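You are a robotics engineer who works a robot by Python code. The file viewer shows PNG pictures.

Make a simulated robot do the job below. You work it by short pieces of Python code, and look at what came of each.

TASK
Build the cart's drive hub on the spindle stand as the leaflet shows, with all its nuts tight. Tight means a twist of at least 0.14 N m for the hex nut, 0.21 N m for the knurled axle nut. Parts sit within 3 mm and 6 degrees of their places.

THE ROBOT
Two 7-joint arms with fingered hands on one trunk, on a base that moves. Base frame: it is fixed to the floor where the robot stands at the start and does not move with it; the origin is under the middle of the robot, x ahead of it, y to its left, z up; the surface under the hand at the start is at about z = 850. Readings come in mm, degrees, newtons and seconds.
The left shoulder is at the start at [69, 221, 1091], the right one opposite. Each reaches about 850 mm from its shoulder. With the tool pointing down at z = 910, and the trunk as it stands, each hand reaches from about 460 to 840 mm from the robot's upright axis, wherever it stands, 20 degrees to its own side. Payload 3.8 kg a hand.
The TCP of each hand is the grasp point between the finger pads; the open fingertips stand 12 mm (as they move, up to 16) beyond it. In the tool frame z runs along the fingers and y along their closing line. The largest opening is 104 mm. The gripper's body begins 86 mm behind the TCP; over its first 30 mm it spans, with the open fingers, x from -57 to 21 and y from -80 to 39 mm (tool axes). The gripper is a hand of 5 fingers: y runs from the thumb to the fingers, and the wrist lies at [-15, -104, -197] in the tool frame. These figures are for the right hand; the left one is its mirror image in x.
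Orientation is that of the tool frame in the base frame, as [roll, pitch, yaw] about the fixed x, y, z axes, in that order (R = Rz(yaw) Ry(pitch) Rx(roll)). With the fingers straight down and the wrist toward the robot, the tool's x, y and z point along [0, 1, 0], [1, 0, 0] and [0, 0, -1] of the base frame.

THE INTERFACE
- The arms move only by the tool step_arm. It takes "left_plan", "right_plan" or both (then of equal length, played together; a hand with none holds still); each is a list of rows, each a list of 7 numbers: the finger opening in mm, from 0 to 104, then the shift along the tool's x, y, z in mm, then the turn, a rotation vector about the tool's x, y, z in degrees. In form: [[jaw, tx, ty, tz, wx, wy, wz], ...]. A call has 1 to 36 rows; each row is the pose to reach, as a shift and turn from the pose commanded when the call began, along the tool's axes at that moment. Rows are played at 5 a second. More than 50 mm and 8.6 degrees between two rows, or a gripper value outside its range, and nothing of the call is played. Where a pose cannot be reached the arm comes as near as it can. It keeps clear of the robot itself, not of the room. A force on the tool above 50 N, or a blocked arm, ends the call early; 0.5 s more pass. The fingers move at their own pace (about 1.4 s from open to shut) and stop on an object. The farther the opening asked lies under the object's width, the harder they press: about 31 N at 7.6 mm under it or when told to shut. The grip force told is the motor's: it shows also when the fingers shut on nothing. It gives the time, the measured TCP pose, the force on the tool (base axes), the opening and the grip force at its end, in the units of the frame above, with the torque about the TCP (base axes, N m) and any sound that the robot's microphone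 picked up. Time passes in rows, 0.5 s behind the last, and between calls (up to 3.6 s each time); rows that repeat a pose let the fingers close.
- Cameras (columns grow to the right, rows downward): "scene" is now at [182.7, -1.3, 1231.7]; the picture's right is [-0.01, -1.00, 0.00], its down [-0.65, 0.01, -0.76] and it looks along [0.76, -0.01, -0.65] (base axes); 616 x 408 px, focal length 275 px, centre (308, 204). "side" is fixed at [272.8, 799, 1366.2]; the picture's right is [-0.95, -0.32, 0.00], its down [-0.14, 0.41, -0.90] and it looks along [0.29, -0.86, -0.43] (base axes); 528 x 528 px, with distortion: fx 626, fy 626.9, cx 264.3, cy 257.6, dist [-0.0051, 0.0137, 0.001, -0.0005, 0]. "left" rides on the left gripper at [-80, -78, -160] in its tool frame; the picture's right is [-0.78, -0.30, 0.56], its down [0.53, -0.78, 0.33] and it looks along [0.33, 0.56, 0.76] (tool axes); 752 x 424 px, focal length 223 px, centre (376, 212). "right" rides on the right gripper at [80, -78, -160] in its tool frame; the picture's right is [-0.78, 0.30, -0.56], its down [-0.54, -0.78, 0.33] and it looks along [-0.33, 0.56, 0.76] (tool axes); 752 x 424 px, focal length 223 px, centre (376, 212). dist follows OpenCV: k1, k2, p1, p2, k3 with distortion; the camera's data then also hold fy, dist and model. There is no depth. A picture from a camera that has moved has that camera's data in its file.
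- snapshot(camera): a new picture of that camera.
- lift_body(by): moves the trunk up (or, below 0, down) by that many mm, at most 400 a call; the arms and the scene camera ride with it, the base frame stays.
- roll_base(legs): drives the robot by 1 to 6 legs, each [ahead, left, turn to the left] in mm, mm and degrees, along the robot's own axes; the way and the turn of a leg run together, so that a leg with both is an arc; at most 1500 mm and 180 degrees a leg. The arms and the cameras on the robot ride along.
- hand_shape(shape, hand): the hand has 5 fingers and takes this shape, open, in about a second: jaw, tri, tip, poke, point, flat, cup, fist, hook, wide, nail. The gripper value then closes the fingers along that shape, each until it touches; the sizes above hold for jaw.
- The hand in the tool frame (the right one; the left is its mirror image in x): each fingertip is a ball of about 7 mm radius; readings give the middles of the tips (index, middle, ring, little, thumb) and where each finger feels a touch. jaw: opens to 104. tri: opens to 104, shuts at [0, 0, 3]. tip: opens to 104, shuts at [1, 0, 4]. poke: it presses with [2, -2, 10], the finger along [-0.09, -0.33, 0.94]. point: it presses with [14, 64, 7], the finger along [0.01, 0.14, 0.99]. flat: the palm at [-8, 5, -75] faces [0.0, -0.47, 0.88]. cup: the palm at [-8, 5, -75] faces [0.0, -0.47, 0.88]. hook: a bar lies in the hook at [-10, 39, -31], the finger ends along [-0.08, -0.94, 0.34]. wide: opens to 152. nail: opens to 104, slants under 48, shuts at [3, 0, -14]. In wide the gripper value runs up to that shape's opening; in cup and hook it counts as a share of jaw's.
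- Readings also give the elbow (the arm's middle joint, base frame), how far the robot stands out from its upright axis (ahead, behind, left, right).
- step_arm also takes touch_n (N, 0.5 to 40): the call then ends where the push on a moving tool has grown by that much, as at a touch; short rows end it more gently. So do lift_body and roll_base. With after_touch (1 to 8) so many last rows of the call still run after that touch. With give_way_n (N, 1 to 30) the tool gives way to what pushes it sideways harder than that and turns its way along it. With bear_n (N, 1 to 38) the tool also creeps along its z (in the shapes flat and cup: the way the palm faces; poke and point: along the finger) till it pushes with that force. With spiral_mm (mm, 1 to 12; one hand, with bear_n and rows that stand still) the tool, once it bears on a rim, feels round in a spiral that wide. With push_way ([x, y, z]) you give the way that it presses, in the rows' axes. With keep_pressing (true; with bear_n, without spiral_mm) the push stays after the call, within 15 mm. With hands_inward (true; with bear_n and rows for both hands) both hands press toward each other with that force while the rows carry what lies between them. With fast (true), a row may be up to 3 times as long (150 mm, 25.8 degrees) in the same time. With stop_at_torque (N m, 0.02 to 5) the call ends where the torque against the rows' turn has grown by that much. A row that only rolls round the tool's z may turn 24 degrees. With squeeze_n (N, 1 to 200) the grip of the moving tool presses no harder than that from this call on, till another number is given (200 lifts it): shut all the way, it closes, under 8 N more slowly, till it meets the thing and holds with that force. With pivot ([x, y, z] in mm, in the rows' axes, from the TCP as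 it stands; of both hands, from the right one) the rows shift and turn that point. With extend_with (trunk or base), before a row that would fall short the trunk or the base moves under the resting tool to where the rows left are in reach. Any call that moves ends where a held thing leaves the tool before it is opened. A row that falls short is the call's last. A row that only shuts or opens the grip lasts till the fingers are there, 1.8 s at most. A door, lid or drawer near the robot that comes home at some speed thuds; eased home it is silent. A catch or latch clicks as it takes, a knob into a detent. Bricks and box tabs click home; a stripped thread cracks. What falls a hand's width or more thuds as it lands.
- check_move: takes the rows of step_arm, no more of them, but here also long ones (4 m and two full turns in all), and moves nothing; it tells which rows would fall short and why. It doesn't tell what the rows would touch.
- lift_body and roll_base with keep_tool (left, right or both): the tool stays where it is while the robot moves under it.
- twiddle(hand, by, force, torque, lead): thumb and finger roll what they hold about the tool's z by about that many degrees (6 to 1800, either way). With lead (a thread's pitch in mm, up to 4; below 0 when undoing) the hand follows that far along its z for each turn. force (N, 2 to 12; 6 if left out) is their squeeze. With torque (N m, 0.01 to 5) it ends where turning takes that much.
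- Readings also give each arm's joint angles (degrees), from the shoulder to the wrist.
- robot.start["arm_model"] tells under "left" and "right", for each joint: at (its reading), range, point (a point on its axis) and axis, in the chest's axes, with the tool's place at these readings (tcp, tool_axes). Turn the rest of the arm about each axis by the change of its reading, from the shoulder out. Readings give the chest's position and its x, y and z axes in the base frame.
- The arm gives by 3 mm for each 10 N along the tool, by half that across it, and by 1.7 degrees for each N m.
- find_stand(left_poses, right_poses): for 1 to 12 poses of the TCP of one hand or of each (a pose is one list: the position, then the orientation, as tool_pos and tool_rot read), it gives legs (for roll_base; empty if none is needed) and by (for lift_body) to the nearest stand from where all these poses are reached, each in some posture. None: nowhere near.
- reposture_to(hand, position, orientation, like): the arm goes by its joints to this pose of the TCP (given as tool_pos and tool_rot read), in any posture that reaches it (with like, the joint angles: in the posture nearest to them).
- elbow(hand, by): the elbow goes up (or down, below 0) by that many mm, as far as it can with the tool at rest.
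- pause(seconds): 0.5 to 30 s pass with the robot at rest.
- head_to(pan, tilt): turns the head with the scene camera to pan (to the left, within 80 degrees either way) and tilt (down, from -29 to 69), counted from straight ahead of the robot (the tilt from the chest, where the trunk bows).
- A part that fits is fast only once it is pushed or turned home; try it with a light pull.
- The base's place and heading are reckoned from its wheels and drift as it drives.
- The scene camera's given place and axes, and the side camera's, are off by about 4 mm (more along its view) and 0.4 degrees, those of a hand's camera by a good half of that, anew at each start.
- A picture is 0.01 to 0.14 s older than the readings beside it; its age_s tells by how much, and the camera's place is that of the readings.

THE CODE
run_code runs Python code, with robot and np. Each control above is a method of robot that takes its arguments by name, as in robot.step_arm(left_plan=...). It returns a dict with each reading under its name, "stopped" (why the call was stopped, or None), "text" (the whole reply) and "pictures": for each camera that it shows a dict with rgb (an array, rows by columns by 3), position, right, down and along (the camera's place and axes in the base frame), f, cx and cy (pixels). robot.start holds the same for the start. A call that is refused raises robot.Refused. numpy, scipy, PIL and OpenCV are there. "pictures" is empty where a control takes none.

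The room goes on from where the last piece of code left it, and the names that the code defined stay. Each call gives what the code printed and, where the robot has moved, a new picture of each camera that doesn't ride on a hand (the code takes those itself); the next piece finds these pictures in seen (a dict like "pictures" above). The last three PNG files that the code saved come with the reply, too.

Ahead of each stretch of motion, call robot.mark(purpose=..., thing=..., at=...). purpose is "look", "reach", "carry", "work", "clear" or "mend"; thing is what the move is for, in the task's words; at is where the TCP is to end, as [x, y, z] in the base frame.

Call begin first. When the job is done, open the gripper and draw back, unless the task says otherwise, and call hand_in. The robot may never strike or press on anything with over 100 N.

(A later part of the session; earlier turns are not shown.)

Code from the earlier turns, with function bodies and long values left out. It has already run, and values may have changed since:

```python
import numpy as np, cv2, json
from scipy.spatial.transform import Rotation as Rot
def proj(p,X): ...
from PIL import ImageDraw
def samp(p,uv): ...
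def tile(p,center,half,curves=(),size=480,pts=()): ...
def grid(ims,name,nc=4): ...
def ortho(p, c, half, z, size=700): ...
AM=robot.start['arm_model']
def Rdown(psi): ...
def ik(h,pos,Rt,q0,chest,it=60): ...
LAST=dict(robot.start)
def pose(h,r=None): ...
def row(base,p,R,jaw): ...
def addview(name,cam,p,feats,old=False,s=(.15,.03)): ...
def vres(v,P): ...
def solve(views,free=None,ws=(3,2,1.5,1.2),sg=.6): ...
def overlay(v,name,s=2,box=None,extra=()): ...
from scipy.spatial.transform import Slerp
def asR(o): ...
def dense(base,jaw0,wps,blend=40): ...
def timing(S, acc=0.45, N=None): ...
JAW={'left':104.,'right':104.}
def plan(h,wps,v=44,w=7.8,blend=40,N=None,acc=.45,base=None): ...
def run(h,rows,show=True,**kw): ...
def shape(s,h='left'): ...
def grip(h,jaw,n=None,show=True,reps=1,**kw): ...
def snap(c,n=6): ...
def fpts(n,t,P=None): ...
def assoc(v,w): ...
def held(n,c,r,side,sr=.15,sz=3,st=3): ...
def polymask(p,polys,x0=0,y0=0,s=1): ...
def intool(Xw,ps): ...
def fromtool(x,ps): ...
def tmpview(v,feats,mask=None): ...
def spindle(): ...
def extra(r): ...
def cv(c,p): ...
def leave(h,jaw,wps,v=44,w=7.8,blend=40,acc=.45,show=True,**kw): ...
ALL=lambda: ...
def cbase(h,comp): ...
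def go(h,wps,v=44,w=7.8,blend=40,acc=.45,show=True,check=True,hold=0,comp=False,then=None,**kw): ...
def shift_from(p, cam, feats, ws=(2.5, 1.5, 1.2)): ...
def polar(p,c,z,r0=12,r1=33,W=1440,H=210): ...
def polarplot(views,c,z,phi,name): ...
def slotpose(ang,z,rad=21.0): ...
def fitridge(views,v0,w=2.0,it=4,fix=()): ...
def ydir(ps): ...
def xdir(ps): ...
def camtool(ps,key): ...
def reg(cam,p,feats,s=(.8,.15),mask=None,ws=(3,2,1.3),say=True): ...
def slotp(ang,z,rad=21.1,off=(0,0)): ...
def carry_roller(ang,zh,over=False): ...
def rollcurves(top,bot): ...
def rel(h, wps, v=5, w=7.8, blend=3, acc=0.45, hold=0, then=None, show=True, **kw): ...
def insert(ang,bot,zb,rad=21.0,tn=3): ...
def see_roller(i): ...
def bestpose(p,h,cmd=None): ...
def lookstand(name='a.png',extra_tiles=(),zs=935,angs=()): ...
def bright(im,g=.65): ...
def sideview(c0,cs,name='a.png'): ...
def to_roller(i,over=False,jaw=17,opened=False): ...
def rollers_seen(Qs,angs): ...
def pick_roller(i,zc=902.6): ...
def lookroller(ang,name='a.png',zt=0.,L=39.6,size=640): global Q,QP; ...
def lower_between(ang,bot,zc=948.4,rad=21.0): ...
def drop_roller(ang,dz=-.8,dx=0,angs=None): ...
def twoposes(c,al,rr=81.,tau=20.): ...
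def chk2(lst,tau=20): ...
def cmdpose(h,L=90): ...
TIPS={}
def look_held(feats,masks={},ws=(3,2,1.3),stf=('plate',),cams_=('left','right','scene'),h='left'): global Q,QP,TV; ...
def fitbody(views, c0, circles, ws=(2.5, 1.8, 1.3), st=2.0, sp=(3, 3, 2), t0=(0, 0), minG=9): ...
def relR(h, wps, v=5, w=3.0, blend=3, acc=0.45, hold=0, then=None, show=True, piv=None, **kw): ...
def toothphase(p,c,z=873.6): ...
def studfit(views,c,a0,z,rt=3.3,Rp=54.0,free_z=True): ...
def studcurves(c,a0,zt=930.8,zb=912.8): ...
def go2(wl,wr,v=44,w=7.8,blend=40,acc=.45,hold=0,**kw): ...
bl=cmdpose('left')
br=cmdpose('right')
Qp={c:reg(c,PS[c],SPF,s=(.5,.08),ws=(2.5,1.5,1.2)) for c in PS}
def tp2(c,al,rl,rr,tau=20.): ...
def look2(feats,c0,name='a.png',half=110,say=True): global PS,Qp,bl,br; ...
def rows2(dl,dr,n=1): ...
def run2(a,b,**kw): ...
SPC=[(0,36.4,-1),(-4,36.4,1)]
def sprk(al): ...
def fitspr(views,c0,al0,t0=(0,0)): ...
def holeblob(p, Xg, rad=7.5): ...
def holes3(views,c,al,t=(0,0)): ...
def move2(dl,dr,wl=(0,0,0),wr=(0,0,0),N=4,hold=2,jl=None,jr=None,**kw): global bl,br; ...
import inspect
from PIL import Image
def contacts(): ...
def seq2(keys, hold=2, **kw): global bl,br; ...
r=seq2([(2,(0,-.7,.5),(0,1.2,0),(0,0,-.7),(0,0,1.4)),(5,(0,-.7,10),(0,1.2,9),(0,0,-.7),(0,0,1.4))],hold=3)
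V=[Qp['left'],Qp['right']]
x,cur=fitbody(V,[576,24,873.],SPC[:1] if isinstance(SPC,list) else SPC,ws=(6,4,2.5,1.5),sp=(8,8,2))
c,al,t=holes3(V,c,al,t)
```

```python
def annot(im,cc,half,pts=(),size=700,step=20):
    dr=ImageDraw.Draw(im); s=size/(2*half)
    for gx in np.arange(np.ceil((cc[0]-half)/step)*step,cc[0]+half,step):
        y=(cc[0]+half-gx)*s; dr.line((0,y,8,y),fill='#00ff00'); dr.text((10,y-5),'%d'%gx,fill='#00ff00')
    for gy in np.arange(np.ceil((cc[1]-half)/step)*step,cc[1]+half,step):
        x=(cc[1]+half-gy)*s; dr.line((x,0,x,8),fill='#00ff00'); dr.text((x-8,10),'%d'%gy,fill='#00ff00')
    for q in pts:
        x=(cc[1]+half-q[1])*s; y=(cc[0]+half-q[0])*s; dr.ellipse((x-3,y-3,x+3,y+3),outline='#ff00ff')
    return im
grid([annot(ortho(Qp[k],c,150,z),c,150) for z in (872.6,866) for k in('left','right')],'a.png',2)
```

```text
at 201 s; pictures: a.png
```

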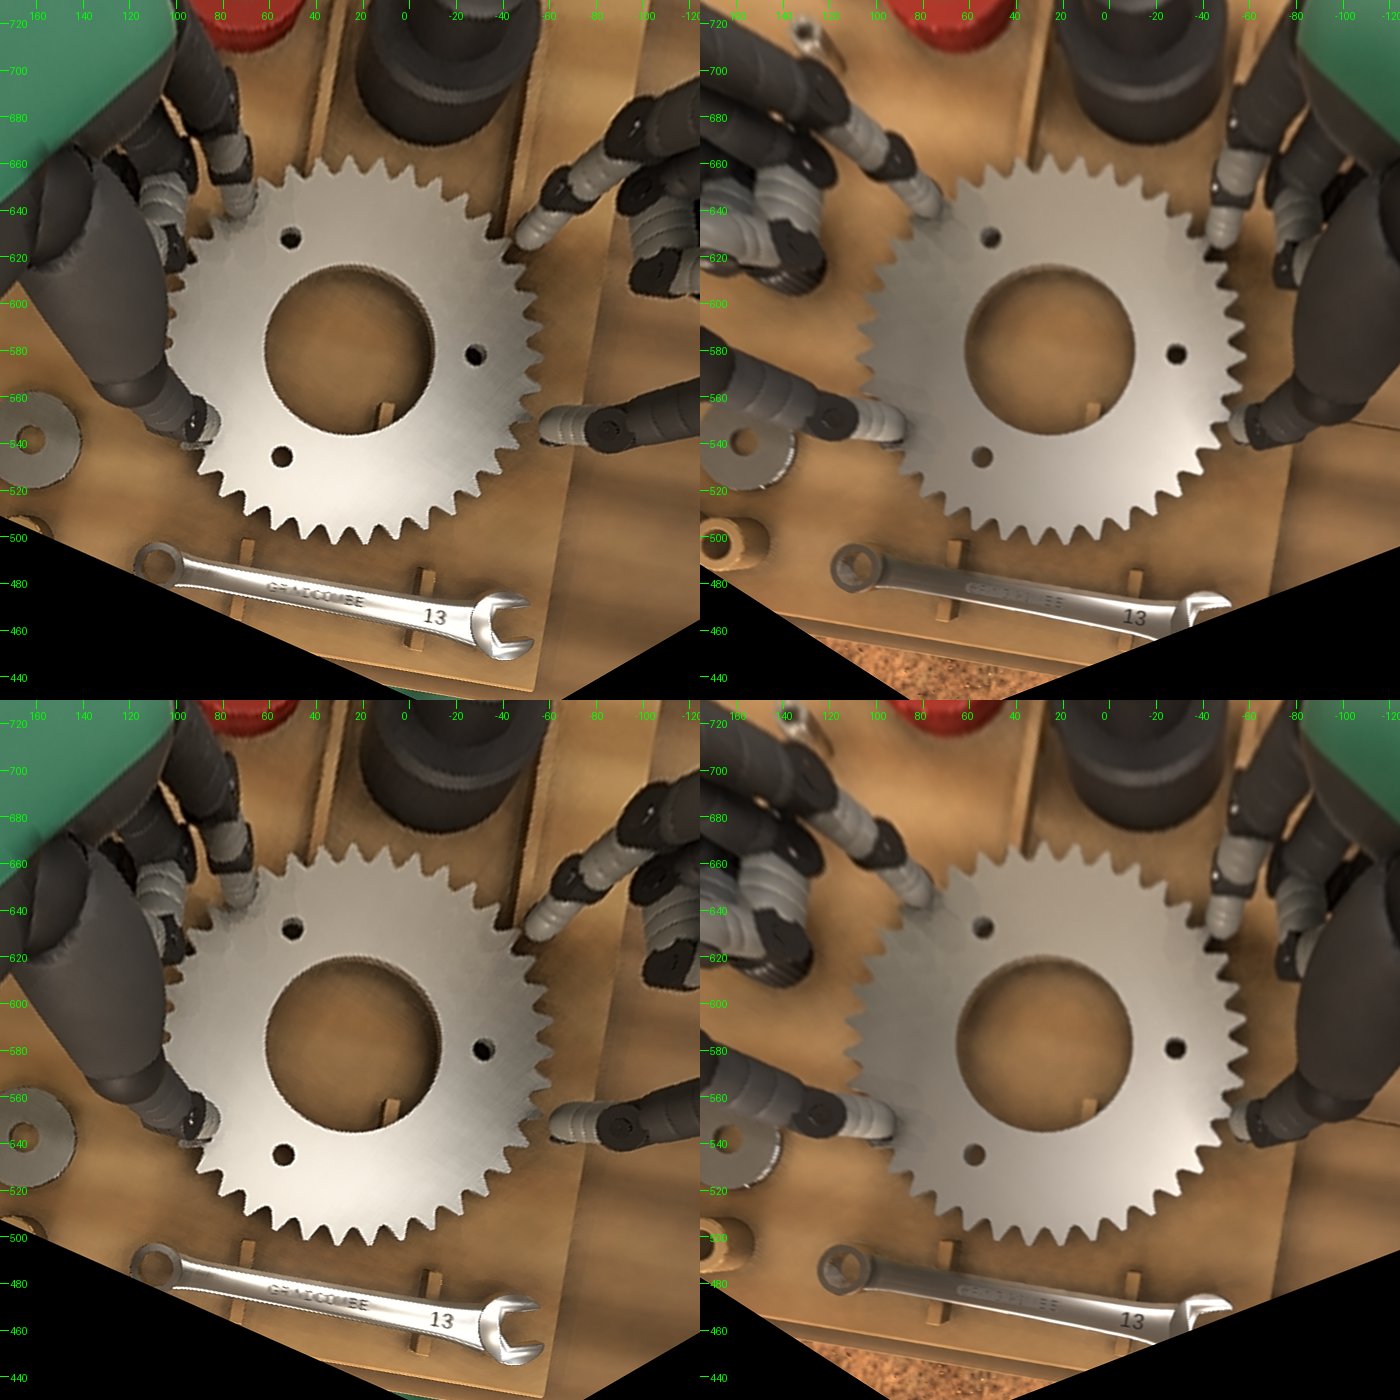

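```python
def kposes(c,al,rr=87.,tau=30.,g=25.,xo=0.):
    # c: point on the plate's axis at the height of the fingertip balls; two pads of each hand at radius rr
    out={}
    for h,a in (('left',al),('right',al-180)):
        R=Rdown(a); R=R@Rot.from_euler('x',tau,degrees=True).as_matrix()
        out[h]=(np.array(c,float)+rr*ydir(a)-R@np.array([xo if h=='left' else -xo,g/2+7,3.5]),R)
    return out
k=kposes([580,25.7,870],80); print(k['left'][0],k['left'][1])
def chestnow(): return (np.array(LAST['chest position'],float),np.array(LAST['chest axes'],float).T)
print({h:AM[h]['range'] for h in AM if h in('left','right')})
for tau in (30,40):
  for a in (45,60,75,90):
    s=''
    for h in('left','right'):
        q=np.array(LAST[h+'_joint angles'],float)
        for cc,aa in (([580,25.7,870],a),([560,-100,1010],a+6),([538.7,-306,1000],a+12.8),([538.7,-306,914],a+12.8)):
            q,e=ik(h,*kposes(cc,aa,tau=tau)[h],q,chestnow(),it=120)
            if cc[2] in(870,914): s+=f'\n   {h} {np.round(q)} e {e:.1f}'
    print(tau,a,s)
```

```text
[592.48  96.47 882.78] [[-0.98  0.15 -0.09]
 [ 0.17  0.85 -0.49]
 [ 0.   -0.5  -0.87]]
{'left': [[-66.0, 170.0], [-23.0, 147.0], [-147.0, 147.0], [2.0, 144.0], [-164.0, 164.0], [-115.0, 115.0], [-172.0, 172.0]], 'right': [[-66.0, 170.0], [-23.0, 147.0], [-147.0, 147.0], [2.0, 144.0], [-164.0, 164.0], [-115.0, 115.0], [-172.0, 172.0]]}
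30 45 
   left [101.  63. -87.  85.  83. -91.  77.] e 0.0
   left [114.  22. -98.  81.  96. -93. 126.] e 0.0
   right [106. -22. -95.  44. -80.  95.  16.] e 54.0
   right [ 120.   39. -102.  103.  -77.   93.   -6.] e 0.0
30 60 
   left [101.  67. -87.  90.  83. -93.  93.] e 0.0
   left [ 117.   25. -101.   87.  100.  -92.  144.] e 0.0
   right [107. -22. -95.  43. -82.  95.  -2.] e 40.2
   right [ 119.   38. -103.   99.  -79.   93.  -25.] e 0.0
30 75 
   left [101.  71. -87.  96.  83. -95. 109.] e 0.0
   left [ 121.   25. -105.   92.  105.  -90.  162.] e 0.0
   right [106. -22. -95.  38. -85.  95. -21.] e 47.9
   right [ 118.   36. -102.   93.  -82.   92.  -43.] e 0.0
30 90 
   left [100.  75. -86. 101.  84. -97. 127.] e 0.0
   left [ 139.   18. -125.   96.  124.  -76.  171.] e 9.0
   right [105. -22. -94.  29. -89.  95. -42.] e 82.5
   right [ 117.   33. -102.   87.  -83.   91.  -61.] e 0.0
40 45 
   left [101.  60. -87.  74.  92. -93.  70.] e 0.0
   left [110.  27. -93.  80. 100. -90. 121.] e 0.0
   right [108. -16. -96.  64. -83.  83.  24.] e 0.0
   right [114.  47. -95. 109. -81.  88.  -7.] e 0.0
40 60 
   left [100.  66. -86.  82.  92. -93.  86.] e 0.0
   left [112.  31. -95.  90. 101. -88. 141.] e 0.0
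   right [107. -14. -96.  62. -82.  84.   5.] e 0.0
   right [114.  46. -96. 102. -80.  88. -27.] e 0.0
40 75 
   left [ 97.  73. -83.  91.  92. -92. 103.] e 0.0
   left [116.  34. -99.  98. 103. -85. 161.] e 0.0
   right [107. -14. -95.  56. -82.  85. -15.] e 0.0
   right [113.  42. -97.  94. -79.  89. -47.] e 0.0
40 90 
   left [ 94.  78. -80.  99.  91. -91. 121.] e 0.0
   left [ 139.   27. -124.  104.  120.  -67.  171.] e 12.6
   right [105. -18. -94.  44. -82.  86. -38.] e 0.0
   right [113.  37. -98.  84. -78.  89. -66.] e 0.0
at 201 s; pictures: none, as the robot has not moved
```

```python
def planeview(p,h,x0=0,yr=(-90,90),zr=(-140,20),s=4,pz=None):
    P_,R_=pz or Qp[h]['tool']; ys=np.arange(yr[0],yr[1],1/s); zs=np.arange(zr[0],zr[1],1/s); Yg,Zg=np.meshgrid(ys,zs)
    W=np.stack([np.full_like(Yg,x0),Yg,Zg],-1)@R_.T+P_; u_=proj(p,W).astype(np.float32)-.5
    im=Image.fromarray(cv2.remap(p['rgb'],u_[...,0],u_[...,1],cv2.INTER_CUBIC)); dr=ImageDraw.Draw(im)
    for y in range(yr[0]//10*10,yr[1],10):
        for z in range(zr[0]//10*10,zr[1],10):
            X,Y=(y-yr[0])*s,(z-zr[0])*s; dr.ellipse((X-1,Y-1,X+1,Y+1),fill='#00ff00' if (y%50 or z%50) else '#ff00ff')
        dr.text(((y-yr[0])*s-6,2),str(y),fill='#ffff00')
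    for z in range(zr[0]//10*10,zr[1],10): dr.text((2,(z-zr[0])*s-5),str(z),fill='#ffff00')
    return im
A_=[planeview(Qp['left'],'right',3),planeview(Qp['right'],'left',-3)]
im=Image.new('RGB',(1440,640)); im.paste(A_[0],(0,0)); im.paste(A_[1],(720,0)); im.save('a.png')
print(LAST['left_fingertips'],LAST['right_fingertips'])
```

```text
[[-0.2, 45.4, 4.2], [8.6, -4.3, -47.0], [24.9, -6.8, -55.2], [37.6, -8.7, -62.5], [-0.9, -46.0, 4.2]] [[-0.1, 38.3, 3.7], [-9.1, -3.6, -46.9], [-24.7, -7.1, -55.7], [-36.2, -8.3, -62.3], [-0.2, -41.8, 3.1]]
at 201 s; pictures: a.png
```

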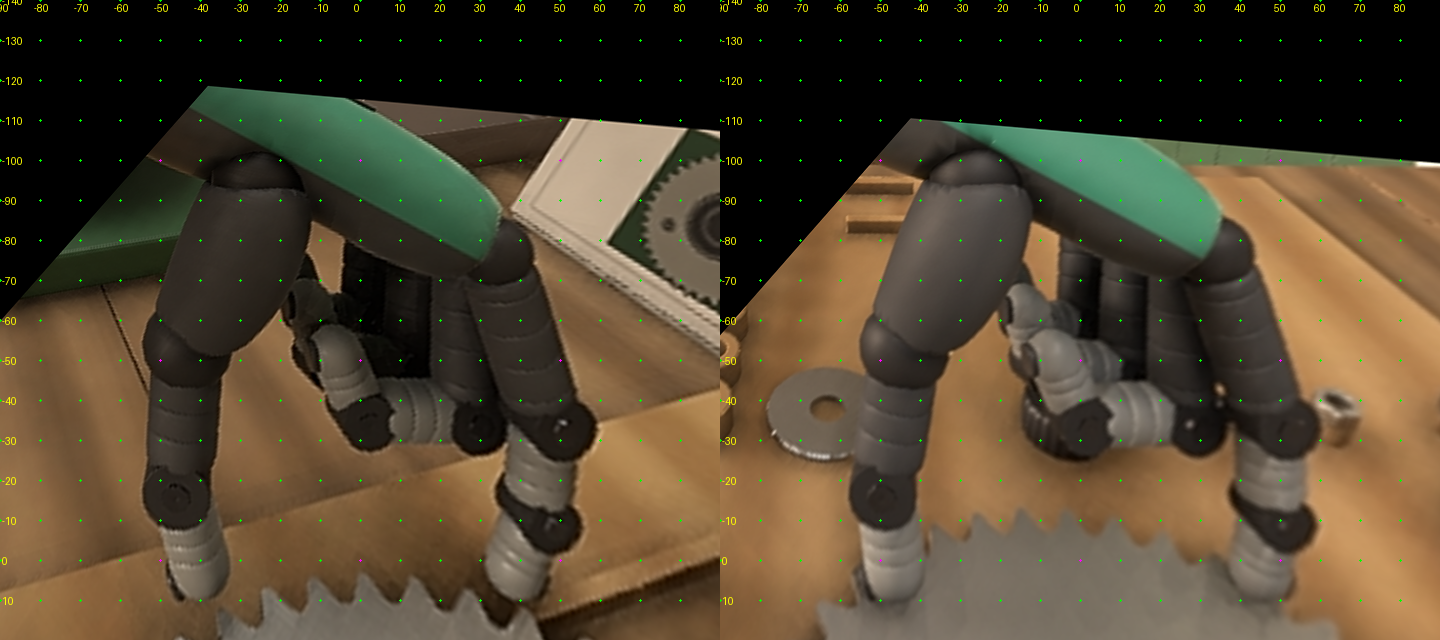

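```python
def tphase(p,c,n=39):
    a=np.radians(np.arange(0,360,.25)); val=0
    for rr in (78,80,81.5):
        u_=proj(p,np.stack([c[0]+rr*np.cos(a),c[1]+rr*np.sin(a),np.full_like(a,c[2])],1)); s_=samp(p,u_)
        val=val+((s_[:,2]-s_[:,2].mean()))@np.exp(1j*n*a)
    return np.degrees(np.angle(val))/n,abs(val)
for n in (38,39,40,41): print(n,[np.round(tphase(Qp[k],c,n),1) for k in('left','right')])
bl=cmdpose('left'); br=cmdpose('right')
def chkK(lst,tau=42,g=65):
    L=[];Rr=[]
    for cc,aa,rr in lst:
        t_=kposes(cc,aa,rr,tau,g); L.append(row(bl,*t_['left'],g)); Rr.append(row(br,*t_['right'],g))
    return robot.check_move(left_plan=L,right_plan=Rr)['text'].split('\nleft finger')[0]
for a in (40,50,58):
    print(a,chkK([([580,25.7,900],a,96),([580,25.7,870],a,82),([580,25.7,1000],a,82),([538.7,-306,1000],a+12.8,82),([538.7,-306,913],a+12.8,82),([538.7,-306,913],a+12.8,100)]))
```

```text
38 [array([    4.3, 30789.2]), array([    3.4, 42987.5])]
39 [array([     0. , 106925.1]), array([    0.2, 92406. ])]
40 [array([    4.4, 30686.7]), array([   -2.7, 37913.9])]
41 [array([   -0.4, 29290.5]), array([    1.8, 11688.4])]
40 every row is in reach
50 every row is in reach
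58 every row is in reach
at 201 s; pictures: scene, side
```

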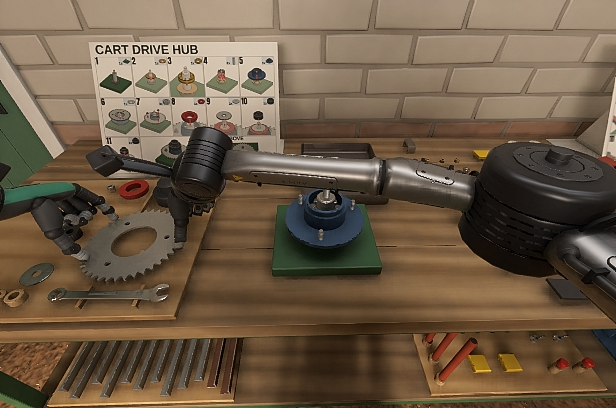

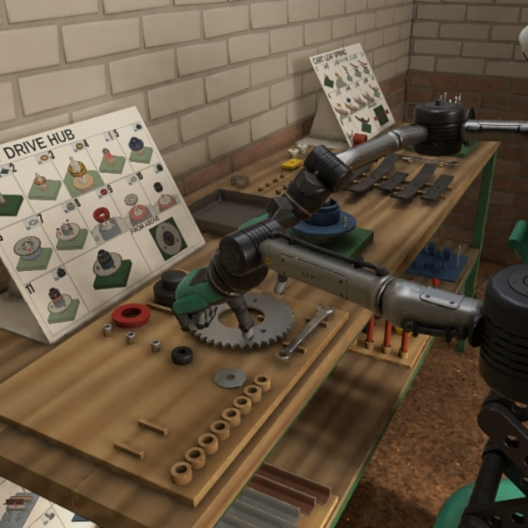

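```python
AK=50.9; TAU=42; G=65; cs0=np.array([580.05,25.7,0])
def handpts(h,g):
    s=1 if h=='left' else -1; y=g/2+7
    return np.array([[-9*s,y,3.5],[9*s,y,3.5],[0,-y-2,3],[-9*s,y+10,-33],[9*s,y+10,-33],[27*s,28,-35],[42*s,28,-42],[-80*s,-78,-160],[15*s,-104,-197]])
def pathpts(h,base,rows):
    return np.array([base[0]+base[1]@np.array(r_[1:4])+handpts(h,r_[0])@(base[1]@Rot.from_rotvec(np.radians(r_[4:])).as_matrix()).T for r_ in rows])
k1=kposes(cs0+[0,0,895],AK,97,TAU,G); k2=kposes(cs0+[0,0,874],AK,94,TAU,G)
def via(h,b,k,f,dz):
    R=Slerp([0,1],Rot.from_matrix(np.array([b[1],k[h][1]])))(f).as_matrix(); return (b[0]*(1-f)+k[h][0]*f+[0,0,dz],R)
WL=[(*via('left',bl,k1,.2,22),90),(*k1['left'],G),(*k2['left'],G)]
WR=[(*via('right',br,k1,.15,24),90),(*via('right',br,k1,.6,18),75),(*k1['right'],G),(*k2['right'],G)]
J0=dict(JAW); JAW['left']=JAW['right']=104.
N=max(len(plan('left',WL,30,7.8,12,base=bl)),len(plan('right',WR,30,7.8,12,base=br)))
a=plan('left',WL,30,7.8,12,N,base=bl); b=plan('right',WR,30,7.8,12,N,base=br); JAW.update(J0)
print(N,robot.check_move(left_plan=a,right_plan=b)['text'].split('\nleft finger')[0])
pa=pathpts('left',bl,a); pb=pathpts('right',br,b)
print(np.round(pa[:,:7,2].min(1))); print(np.round(pb[:,:7,2].min(1)))
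print(np.round(np.linalg.norm(pa[:,:,None]-pb[:,None],axis=-1).min((1,2))))
print(np.round(pb[:,[0,1,2]].reshape(N,-1))[::3])
print(np.round(pb[:,[7,8]].reshape(N,-1))[::3])
```

```text
20 every row is in reach
[882. 886. 893. 898. 899. 898. 897. 896. 896. 895. 894. 894. 893. 893. 893. 892. 892. 888. 877. 874.]
[882. 888. 897. 901. 901. 900. 899. 899. 898. 897. 897. 896. 896. 895. 895. 894. 894. 893. 880. 874.]
[102. 108. 102.  97.  95.  94.  93.  86.  81.  76.  73.  70.  68.  67.  67.  68.  70.  72.  70.  68.]
[[643. -38. 888. 645. -55. 882. 526. -57. 887.]
 [629. -51. 909. 624. -66. 901. 525. -35. 920.]
 [613. -63. 907. 603. -75. 899. 529. -16. 933.]
 [592. -69. 904. 576. -75. 897. 536.  -4. 944.]
 [567. -69. 901. 550. -68. 896. 545.   2. 950.]
 [543. -63. 896. 527. -56. 894. 553.   1. 951.]
 [527. -54. 880. 513. -42. 880. 558.  -2. 935.]]
[[ 508.  -41. 1068.  491. -144. 1070.]
 [ 526.  -32. 1103.  477. -125. 1100.]
 [ 550.  -35. 1115.  471. -104. 1112.]
 [ 569.  -49. 1119.  470.  -85. 1124.]
 [ 579.  -71. 1116.  475.  -70. 1133.]
 [ 577.  -98. 1105.  483.  -63. 1138.]
 [ 568. -116. 1081.  491.  -60. 1126.]]
at 201 s; pictures: scene, side
```

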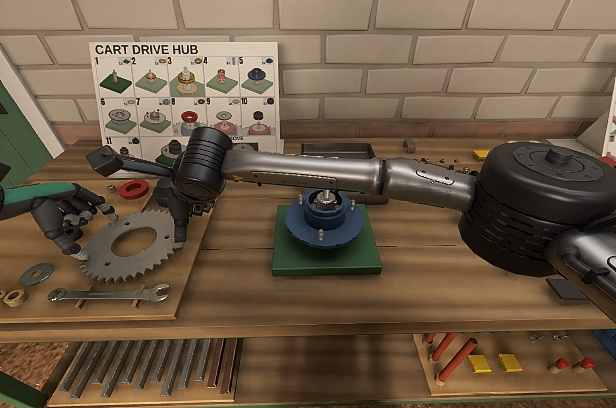

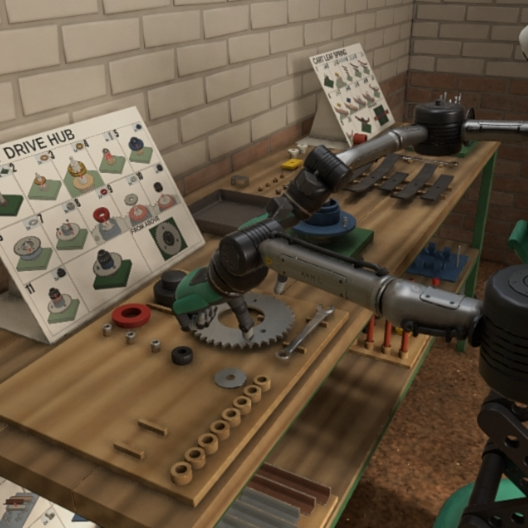

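```python
k1=kposes(cs0+[0,0,897],AK,98,TAU,G); k2=kposes(cs0+[0,0,876],AK,96,TAU,G)
robot.mark(purpose='mend',thing='sprocket',at=[float(v) for v in k2['left'][0]])
shape('tri','left'); shape('tri','right')
bl=cmdpose('left'); br=cmdpose('right')
WL=[(*via('left',bl,k1,.2,22),90),(*k1['left'],G),(*k2['left'],G)]
WR=[(*via('right',br,k1,.15,24),90),(*via('right',br,k1,.6,18),75),(*k1['right'],G),(*k2['right'],G)]
r=go2(WL,WR,v=22,blend=12,hold=1)
print(r['left_fingertips'],r['right_fingertips'],r['left_joint angles'],r['right_joint angles'],r['left_elbow'],r['right_elbow'])
ims={k:snap(k) for k in ['left','right']}
Image.fromarray(np.vstack([ims['left']['rgb'],ims['right']['rgb']])).resize((1128,1272),Image.LANCZOS).save('b.png')
```

```text
t 201.8 stopped: None
  left [592.0, 81.8, 887.8] [-179.9, 20.2, 80.7] F [-0.4, -0.5, 0.5] M [-0.02, 0.0, -0.01] gap 95.4 grip 0.1
[[-8.8, 58.1, 3.1], [9.5, 51.9, 4.2], [24.9, -6.8, -55.2], [37.6, -8.7, -62.5], [-0.3, -58.7, 1.9]]
t 202.8 stopped: None
  right [587.0, -54.1, 887.7] [179.9, -20.0, 96.8] F [-0.3, 0.5, -0.2] M [-0.01, 0.0, 0.03] gap 96.5 grip 0.0
[[8.5, 55.9, 4.0], [-8.9, 55.9, 3.7], [-24.7, -7.1, -55.7], [-36.2, -8.3, -62.3], [0.6, -59.3, 2.3]]
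t 210.8 stopped: None
  left [624.0, 80.5, 904.1] [-138.2, 0.1, 141.0] F [0.0, 0.6, -0.2] M [0.02, -0.02, -0.01] gap 65.4 grip 0.0
  right [537.7, -28.3, 905.9] [-138.0, 0.0, -39.2] F [0.6, -0.6, 0.5] M [0.01, -0.04, -0.04] gap 65.1 grip 0.0
[[-9.1, 38.5, 4.5], [9.6, 39.4, 4.2], [24.9, -6.8, -55.2], [36.2, -7.9, -61.6], [-0.3, -40.2, 3.6]] [[7.4, 38.5, 4.1], [-9.3, 39.6, 3.8], [-24.7, -7.1, -55.7], [-36.0, -8.1, -61.3], [-0.4, -40.1, 3.4]] [113.1, 62.0, -100.9, 76.9, 100.0, -91.5, 75.5] [105.6, -14.5, -88.6, 64.2, -88.4, 87.2, 17.8] [334.2, 241.7, 1120.6] [343.8, -354.9, 1110.6]
at 211 s; pictures: scene, side, b.png
```

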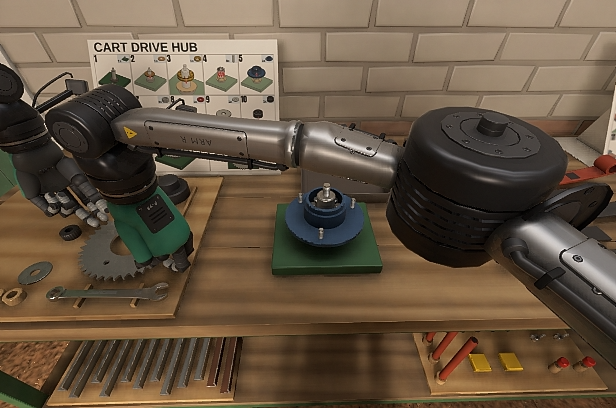

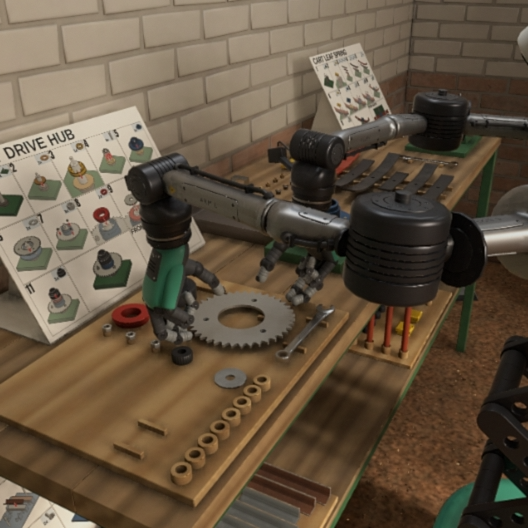

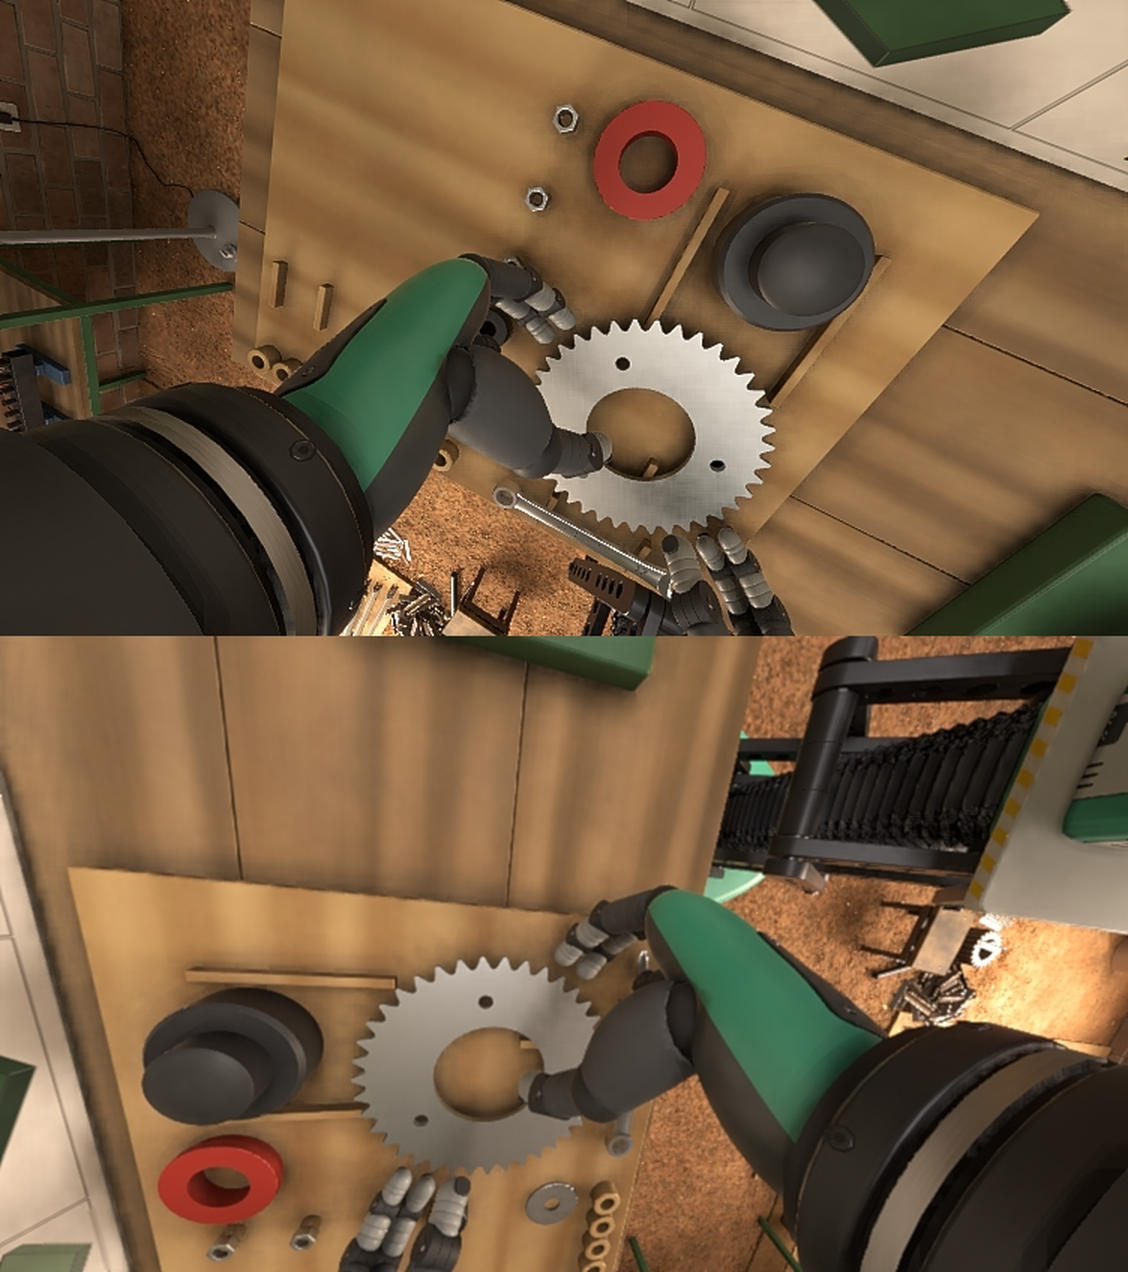

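```python
look2(['cp_t','rd_o','rd_i'],c)
V=[Qp['left'],Qp['right']]
x,cur=fitbody(V,[580,25.7,872.6],sprk(27.8),st=.3)
def tipsw(h,pz=None):
    P_,R_=pz or pose(h); return P_+np.array(TIPS[h])@R_.T
for h,b_ in(('left',bl),('right',br)):
    for nm,pz in(('cmd',b_),('read',pose(h)),('cam',Qp[h]['tool'])):
        T=tipsw(h,pz)[:2]; d=T-x[:3]; print(h,nm,np.round(pz[0],1),'r',np.round(np.linalg.norm(d[:,:2],axis=1),1),'ang',np.round(np.degrees(np.arctan2(d[:,1],d[:,0])),1),'z',np.round(T[:,2],1))
    print(np.round(TIPS[h][[0,1,4]],1))
QN=dict(Qp)
grid([tile(Qp[k],x[:3],115,curves=cur,size=700,pts=list(tipsw('left',Qp['left']['tool'])[:2])+list(tipsw('right',Qp['right']['tool'])[:2])) for k in('left','right')],'a.png',2)
```

```text
cmd [623.62  79.49 905.36] [536.71 -27.67 905.12]
 reg left [ 0.59  0.65  0.78 -0.13  0.03 -0.06] 201 0.21 [622.81  78.84 904.15]
 reg right [-0.87 -0.12  0.33  0.18  0.06  0.06] 195 0.2 [537.62 -29.   905.3 ]
 reg scene [ 0.07  0.03  0.05 -0.01  0.03 -0.01] 24 0.25 
body [579.91  25.25 873.17   0.23   0.36] 266 0.22
left cmd [623.6  79.5 905.4] r [96.2 96.3] ang [45.7 56.5] z [876.1 876.2]
left read [624.   80.5 904.1] r [97.3 97.4] ang [46.  56.6] z [875. 875.]
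left cam [622.8  78.8 904.1] r [95.3 95.3] ang [45.8 56.7] z [874.9 875. ]
[[ -9.   39.    4.2]
 [  9.1  39.    4.1]
 [  0.2 -40.    3.2]]
right cmd [536.7 -27.7 905.1] r [95.3 96. ] ang [-124.5 -134.6] z [876.1 875.3]
right read [537.7 -28.3 905.9] r [95.2 95.7] ang [-123.8 -133.9] z [876.8 876.1]
right cam [537.6 -29.  905.3] r [96.  96.4] ang [-123.6 -133.6] z [876.3 875.5]
[[  7.8  39.2   3.8]
 [ -9.   40.2   4. ]
 [ -0.1 -39.8   2.9]]
at 211 s; pictures: scene, side, a.png
```

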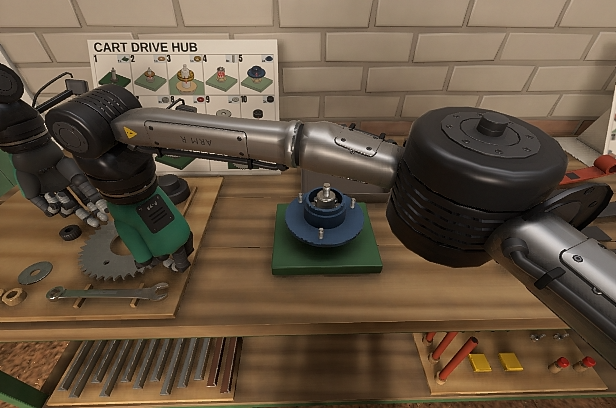

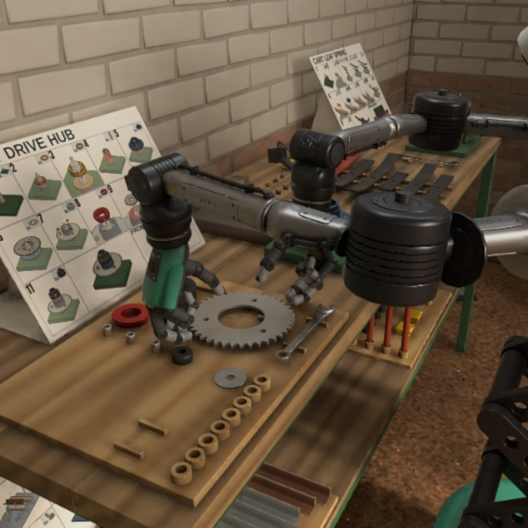

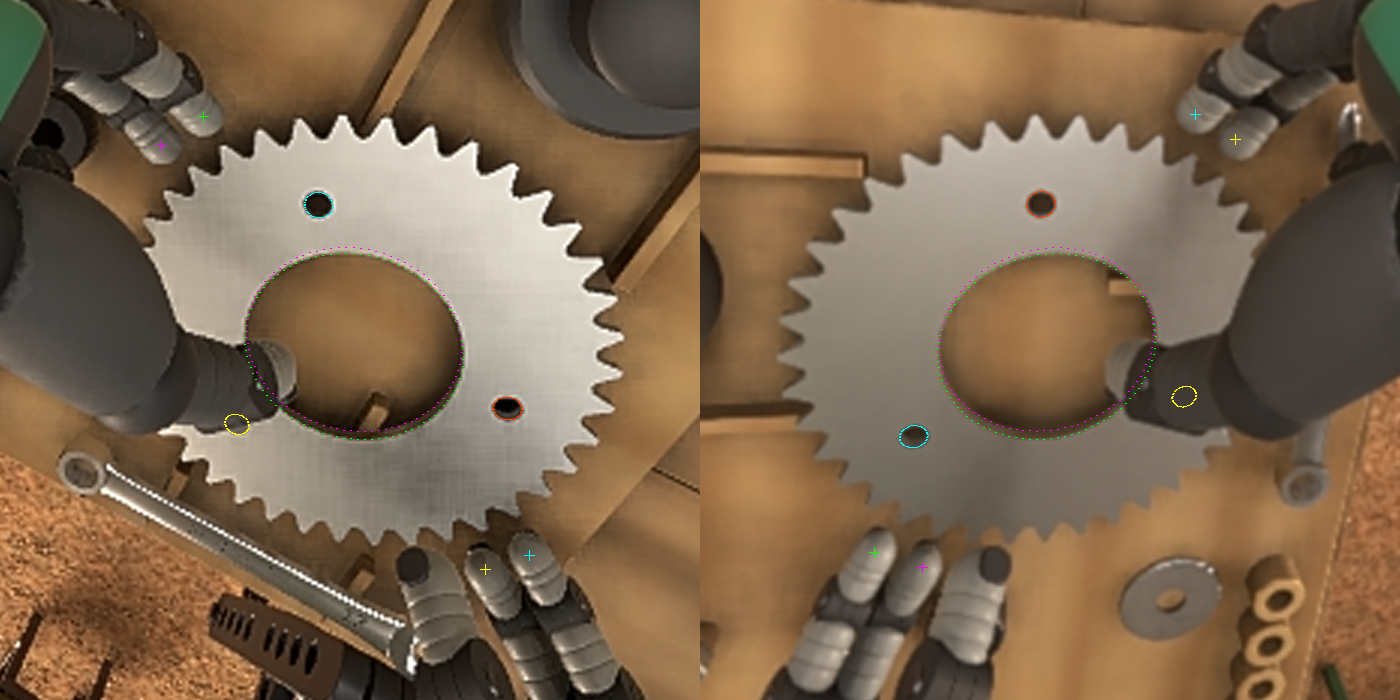

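```python
cs0=np.array([580.0,25.4,0])
def kseq(keys,hold=2,**kw):
    # keys: (rows, centre, angle, radius); eased, absolute
    global bl,br,KC
    bl=cmdpose('left'); br=cmdpose('right'); A=[];B=[]; prev=np.r_[KC[0],KC[1],KC[2]]
    for k in keys:
        N=k[0]; cur=np.r_[k[1],k[2],k[3]]
        for f in (1-np.cos(np.pi*np.arange(1,N+1)/N))/2:
            x=prev+(cur-prev)*f; kp=kposes(x[:3],x[3],x[4],TAU,G)
            A.append(row(bl,*kp['left'],G)); B.append(row(br,*kp['right'],G))
        prev=cur
    A+=[A[-1]]*hold; B+=[B[-1]]*hold; KC=(prev[:3],prev[3],prev[4])
    r=run2(A,B,**kw); print(r.get('left_mean force'),r.get('right_mean force')); return r
def tipinfo(c):
    for h in('left','right'):
        P_,R_=pose(h); T=P_+np.array(LAST[h+'_fingertips'],float)[:2]@R_.T; d=T-c
        s=''
        for q in (LAST.get(h+'_touch') or [])[:2]:
            if q is not None: w=P_+R_@np.array(q,float); s+=f' [r {np.linalg.norm((w-c)[:2]):.1f} z {w[2]:.1f}]'
            else: s+=' -'
        print(h,'r',np.round(np.linalg.norm(d[:,:2],axis=1),1),'ang',np.round(np.degrees(np.arctan2(d[:,1],d[:,0])),1),'z',np.round(T[:,2],1),'touch',s)
KC=(cs0+[0,0,876],AK,96.)
robot.mark(purpose='reach',thing='sprocket',at=[float(v) for v in kposes(cs0+[0,0,869.9],AK,83,TAU,G)['left'][0]])
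r=kseq([(3,cs0+[0,0,869.9],AK,92),(5,cs0+[0,0,869.9],AK,83)],hold=3)
look2(['cp_t','rd_o','rd_i'],c); V=[Qp['left'],Qp['right']]
x,cur=fitbody(V,[580,25.4,872.8],sprk(27.8),st=1)
tipinfo(x[:3])
grid([tile(Qp[k],x[:3],115,curves=cur,size=700) for k in('left','right')],'a.png',2)
```

```text
t 213.5 stopped: None
  left [616.7, 71.7, 899.4] [-138.6, 0.0, 141.0] F [2.4, 4.0, 0.2] M [0.14, -0.14, -0.04] gap 66.6 grip 0.1
  right [542.5, -19.5, 899.3] [-138.4, -0.1, -39.3] F [-3.3, -4.1, 2.1] M [-0.22, 0.13, 0.01] gap 65.1 grip 0.0
   left [-9.0, 40.2, 3.3] [0.4, -41.8, 2.7] [[-8.1, 35.4, 7.9], [8.3, 38.4, 7.1], None, None, None]
   right [9.2, 40.9, 2.9] [-0.4, -40.1, 3.4] [[7.6, 39.6, 7.7], [-8.5, 35.1, 8.1], None, None, None]
[3.35, 4.24, 0.92] [-2.95, -3.91, 3.49]
cmd [615.28  68.85 898.63] [544.46 -18.23 899.09]
 reg left [ 0.29 -0.34  0.31 -0.05  0.03 -0.1 ] 196 0.24 [616.74  70.49 898.81]
 reg right [-1.26 -0.17  0.38  0.28  0.09  0.06] 193 0.29 [543.8  -20.28 898.23]
 reg scene [ 0.02  0.03  0.01 -0.01  0.   -0.  ] 34 0.2 
body [579.7   25.18 873.11  -0.5   -0.02] 273 0.29
left r [87.8 89.5] ang [45.5 57. ] z [870.3 868.2] touch  [r 81.1 z 870.1] [r 84.0 z 868.7]
right r [87.2 85.8] ang [-123.5 -135.8] z [870.  870.2] touch  [r 82.9 z 867.3] [r 79.5 z 869.9]
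at 213 s; pictures: scene, side, a.png
```

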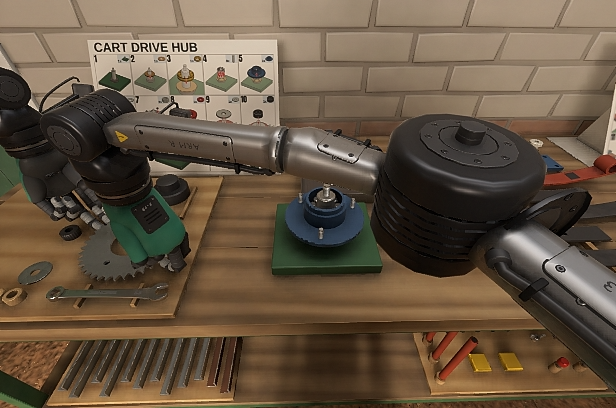

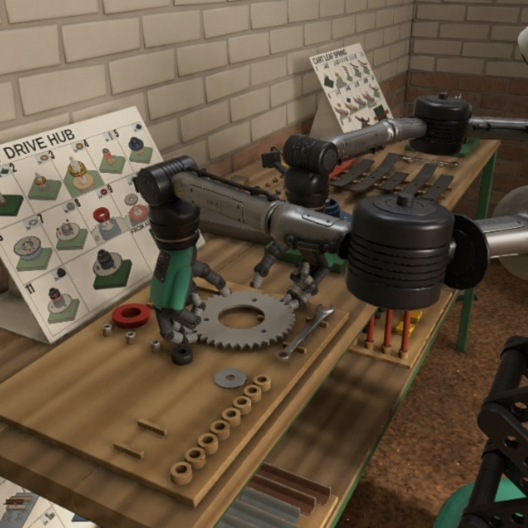

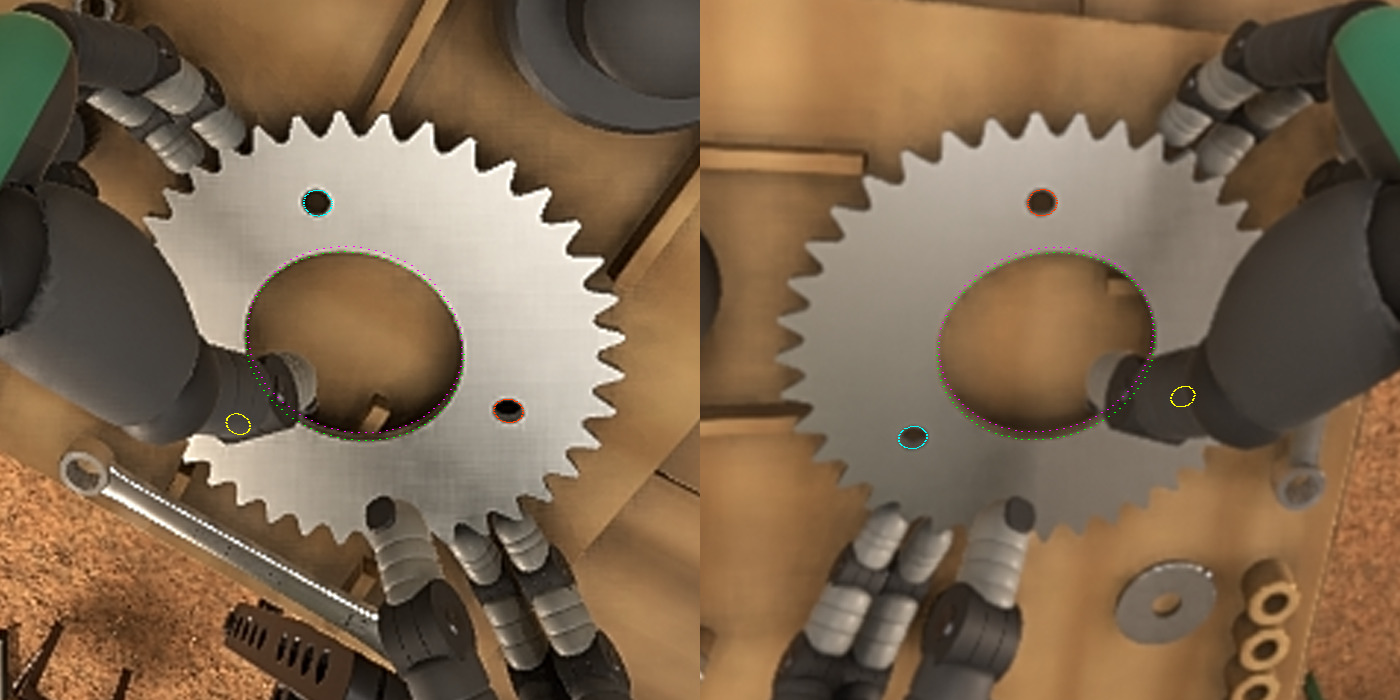

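```python
robot.mark(purpose='reach',thing='sprocket',at=[float(v) for v in kposes(cs0+[0,0,870.1],AK,75,TAU,G)['left'][0]])
r=kseq([(5,cs0+[0,0,870.1],AK,75)],hold=3)
look2(['cp_t','rd_o','rd_i'],c); V=[Qp['left'],Qp['right']]
x,cur=fitbody(V,[580,25.4,872.8],sprk(27.8),st=1)
tipinfo(x[:3])
grid([tile(Qp[k],x[:3],115,curves=cur,size=700) for k in('left','right')],'a.png',2)
```

```text
t 215.5 stopped: None
  left [611.2, 64.2, 898.2] [-138.3, 0.0, 140.8] F [1.8, 3.3, -2.1] M [0.07, -0.08, 0.0] gap 65.0 grip 0.2
  right [549.9, -13.0, 897.2] [-138.1, 0.1, -39.0] F [-2.4, -2.9, -1.6] M [0.01, 0.02, -0.03] gap 64.9 grip 0.0
   left [-9.2, 39.3, 4.3] [0.4, -41.8, 2.7] [[-5.8, 40.4, 10.1], [11.2, 36.3, 9.6], None, None, None]
   right [8.8, 38.8, 3.7] [-0.4, -40.1, 3.4] [[10.2, 39.2, -20.0], [-12.2, 45.6, 8.2], None, None, None]
[2.1, 3.32, -2.01] [-2.45, -3.56, -1.34]
cmd [610.14  62.69 899.17] [550.01 -11.93 898.96]
 reg left [ 0.31  0.38  0.44 -0.11  0.03 -0.08] 203 0.2 [610.58  63.08 897.75]
 reg right [-1.11  0.34  0.29  0.19  0.04  0.03] 193 0.23 [550.76 -13.34 897.55]
 reg scene [ 0.04  0.03  0.01 -0.01  0.01 -0.  ] 41 0.19 
body [579.41  24.97 872.47  -1.7   -0.46] 77 0.5
left r [77.5 77.7] ang [44.1 57.3] z [868.8 869.1] touch  [r 74.2 z 863.8] [r 72.1 z 866.9]
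right r [75.1 74.5] ang [-121.6 -135.8] z [868.5 867.9] touch  [r 91.3 z 885.9] [r 77.4 z 860.7]
at 216 s; pictures: scene, side, a.png
```

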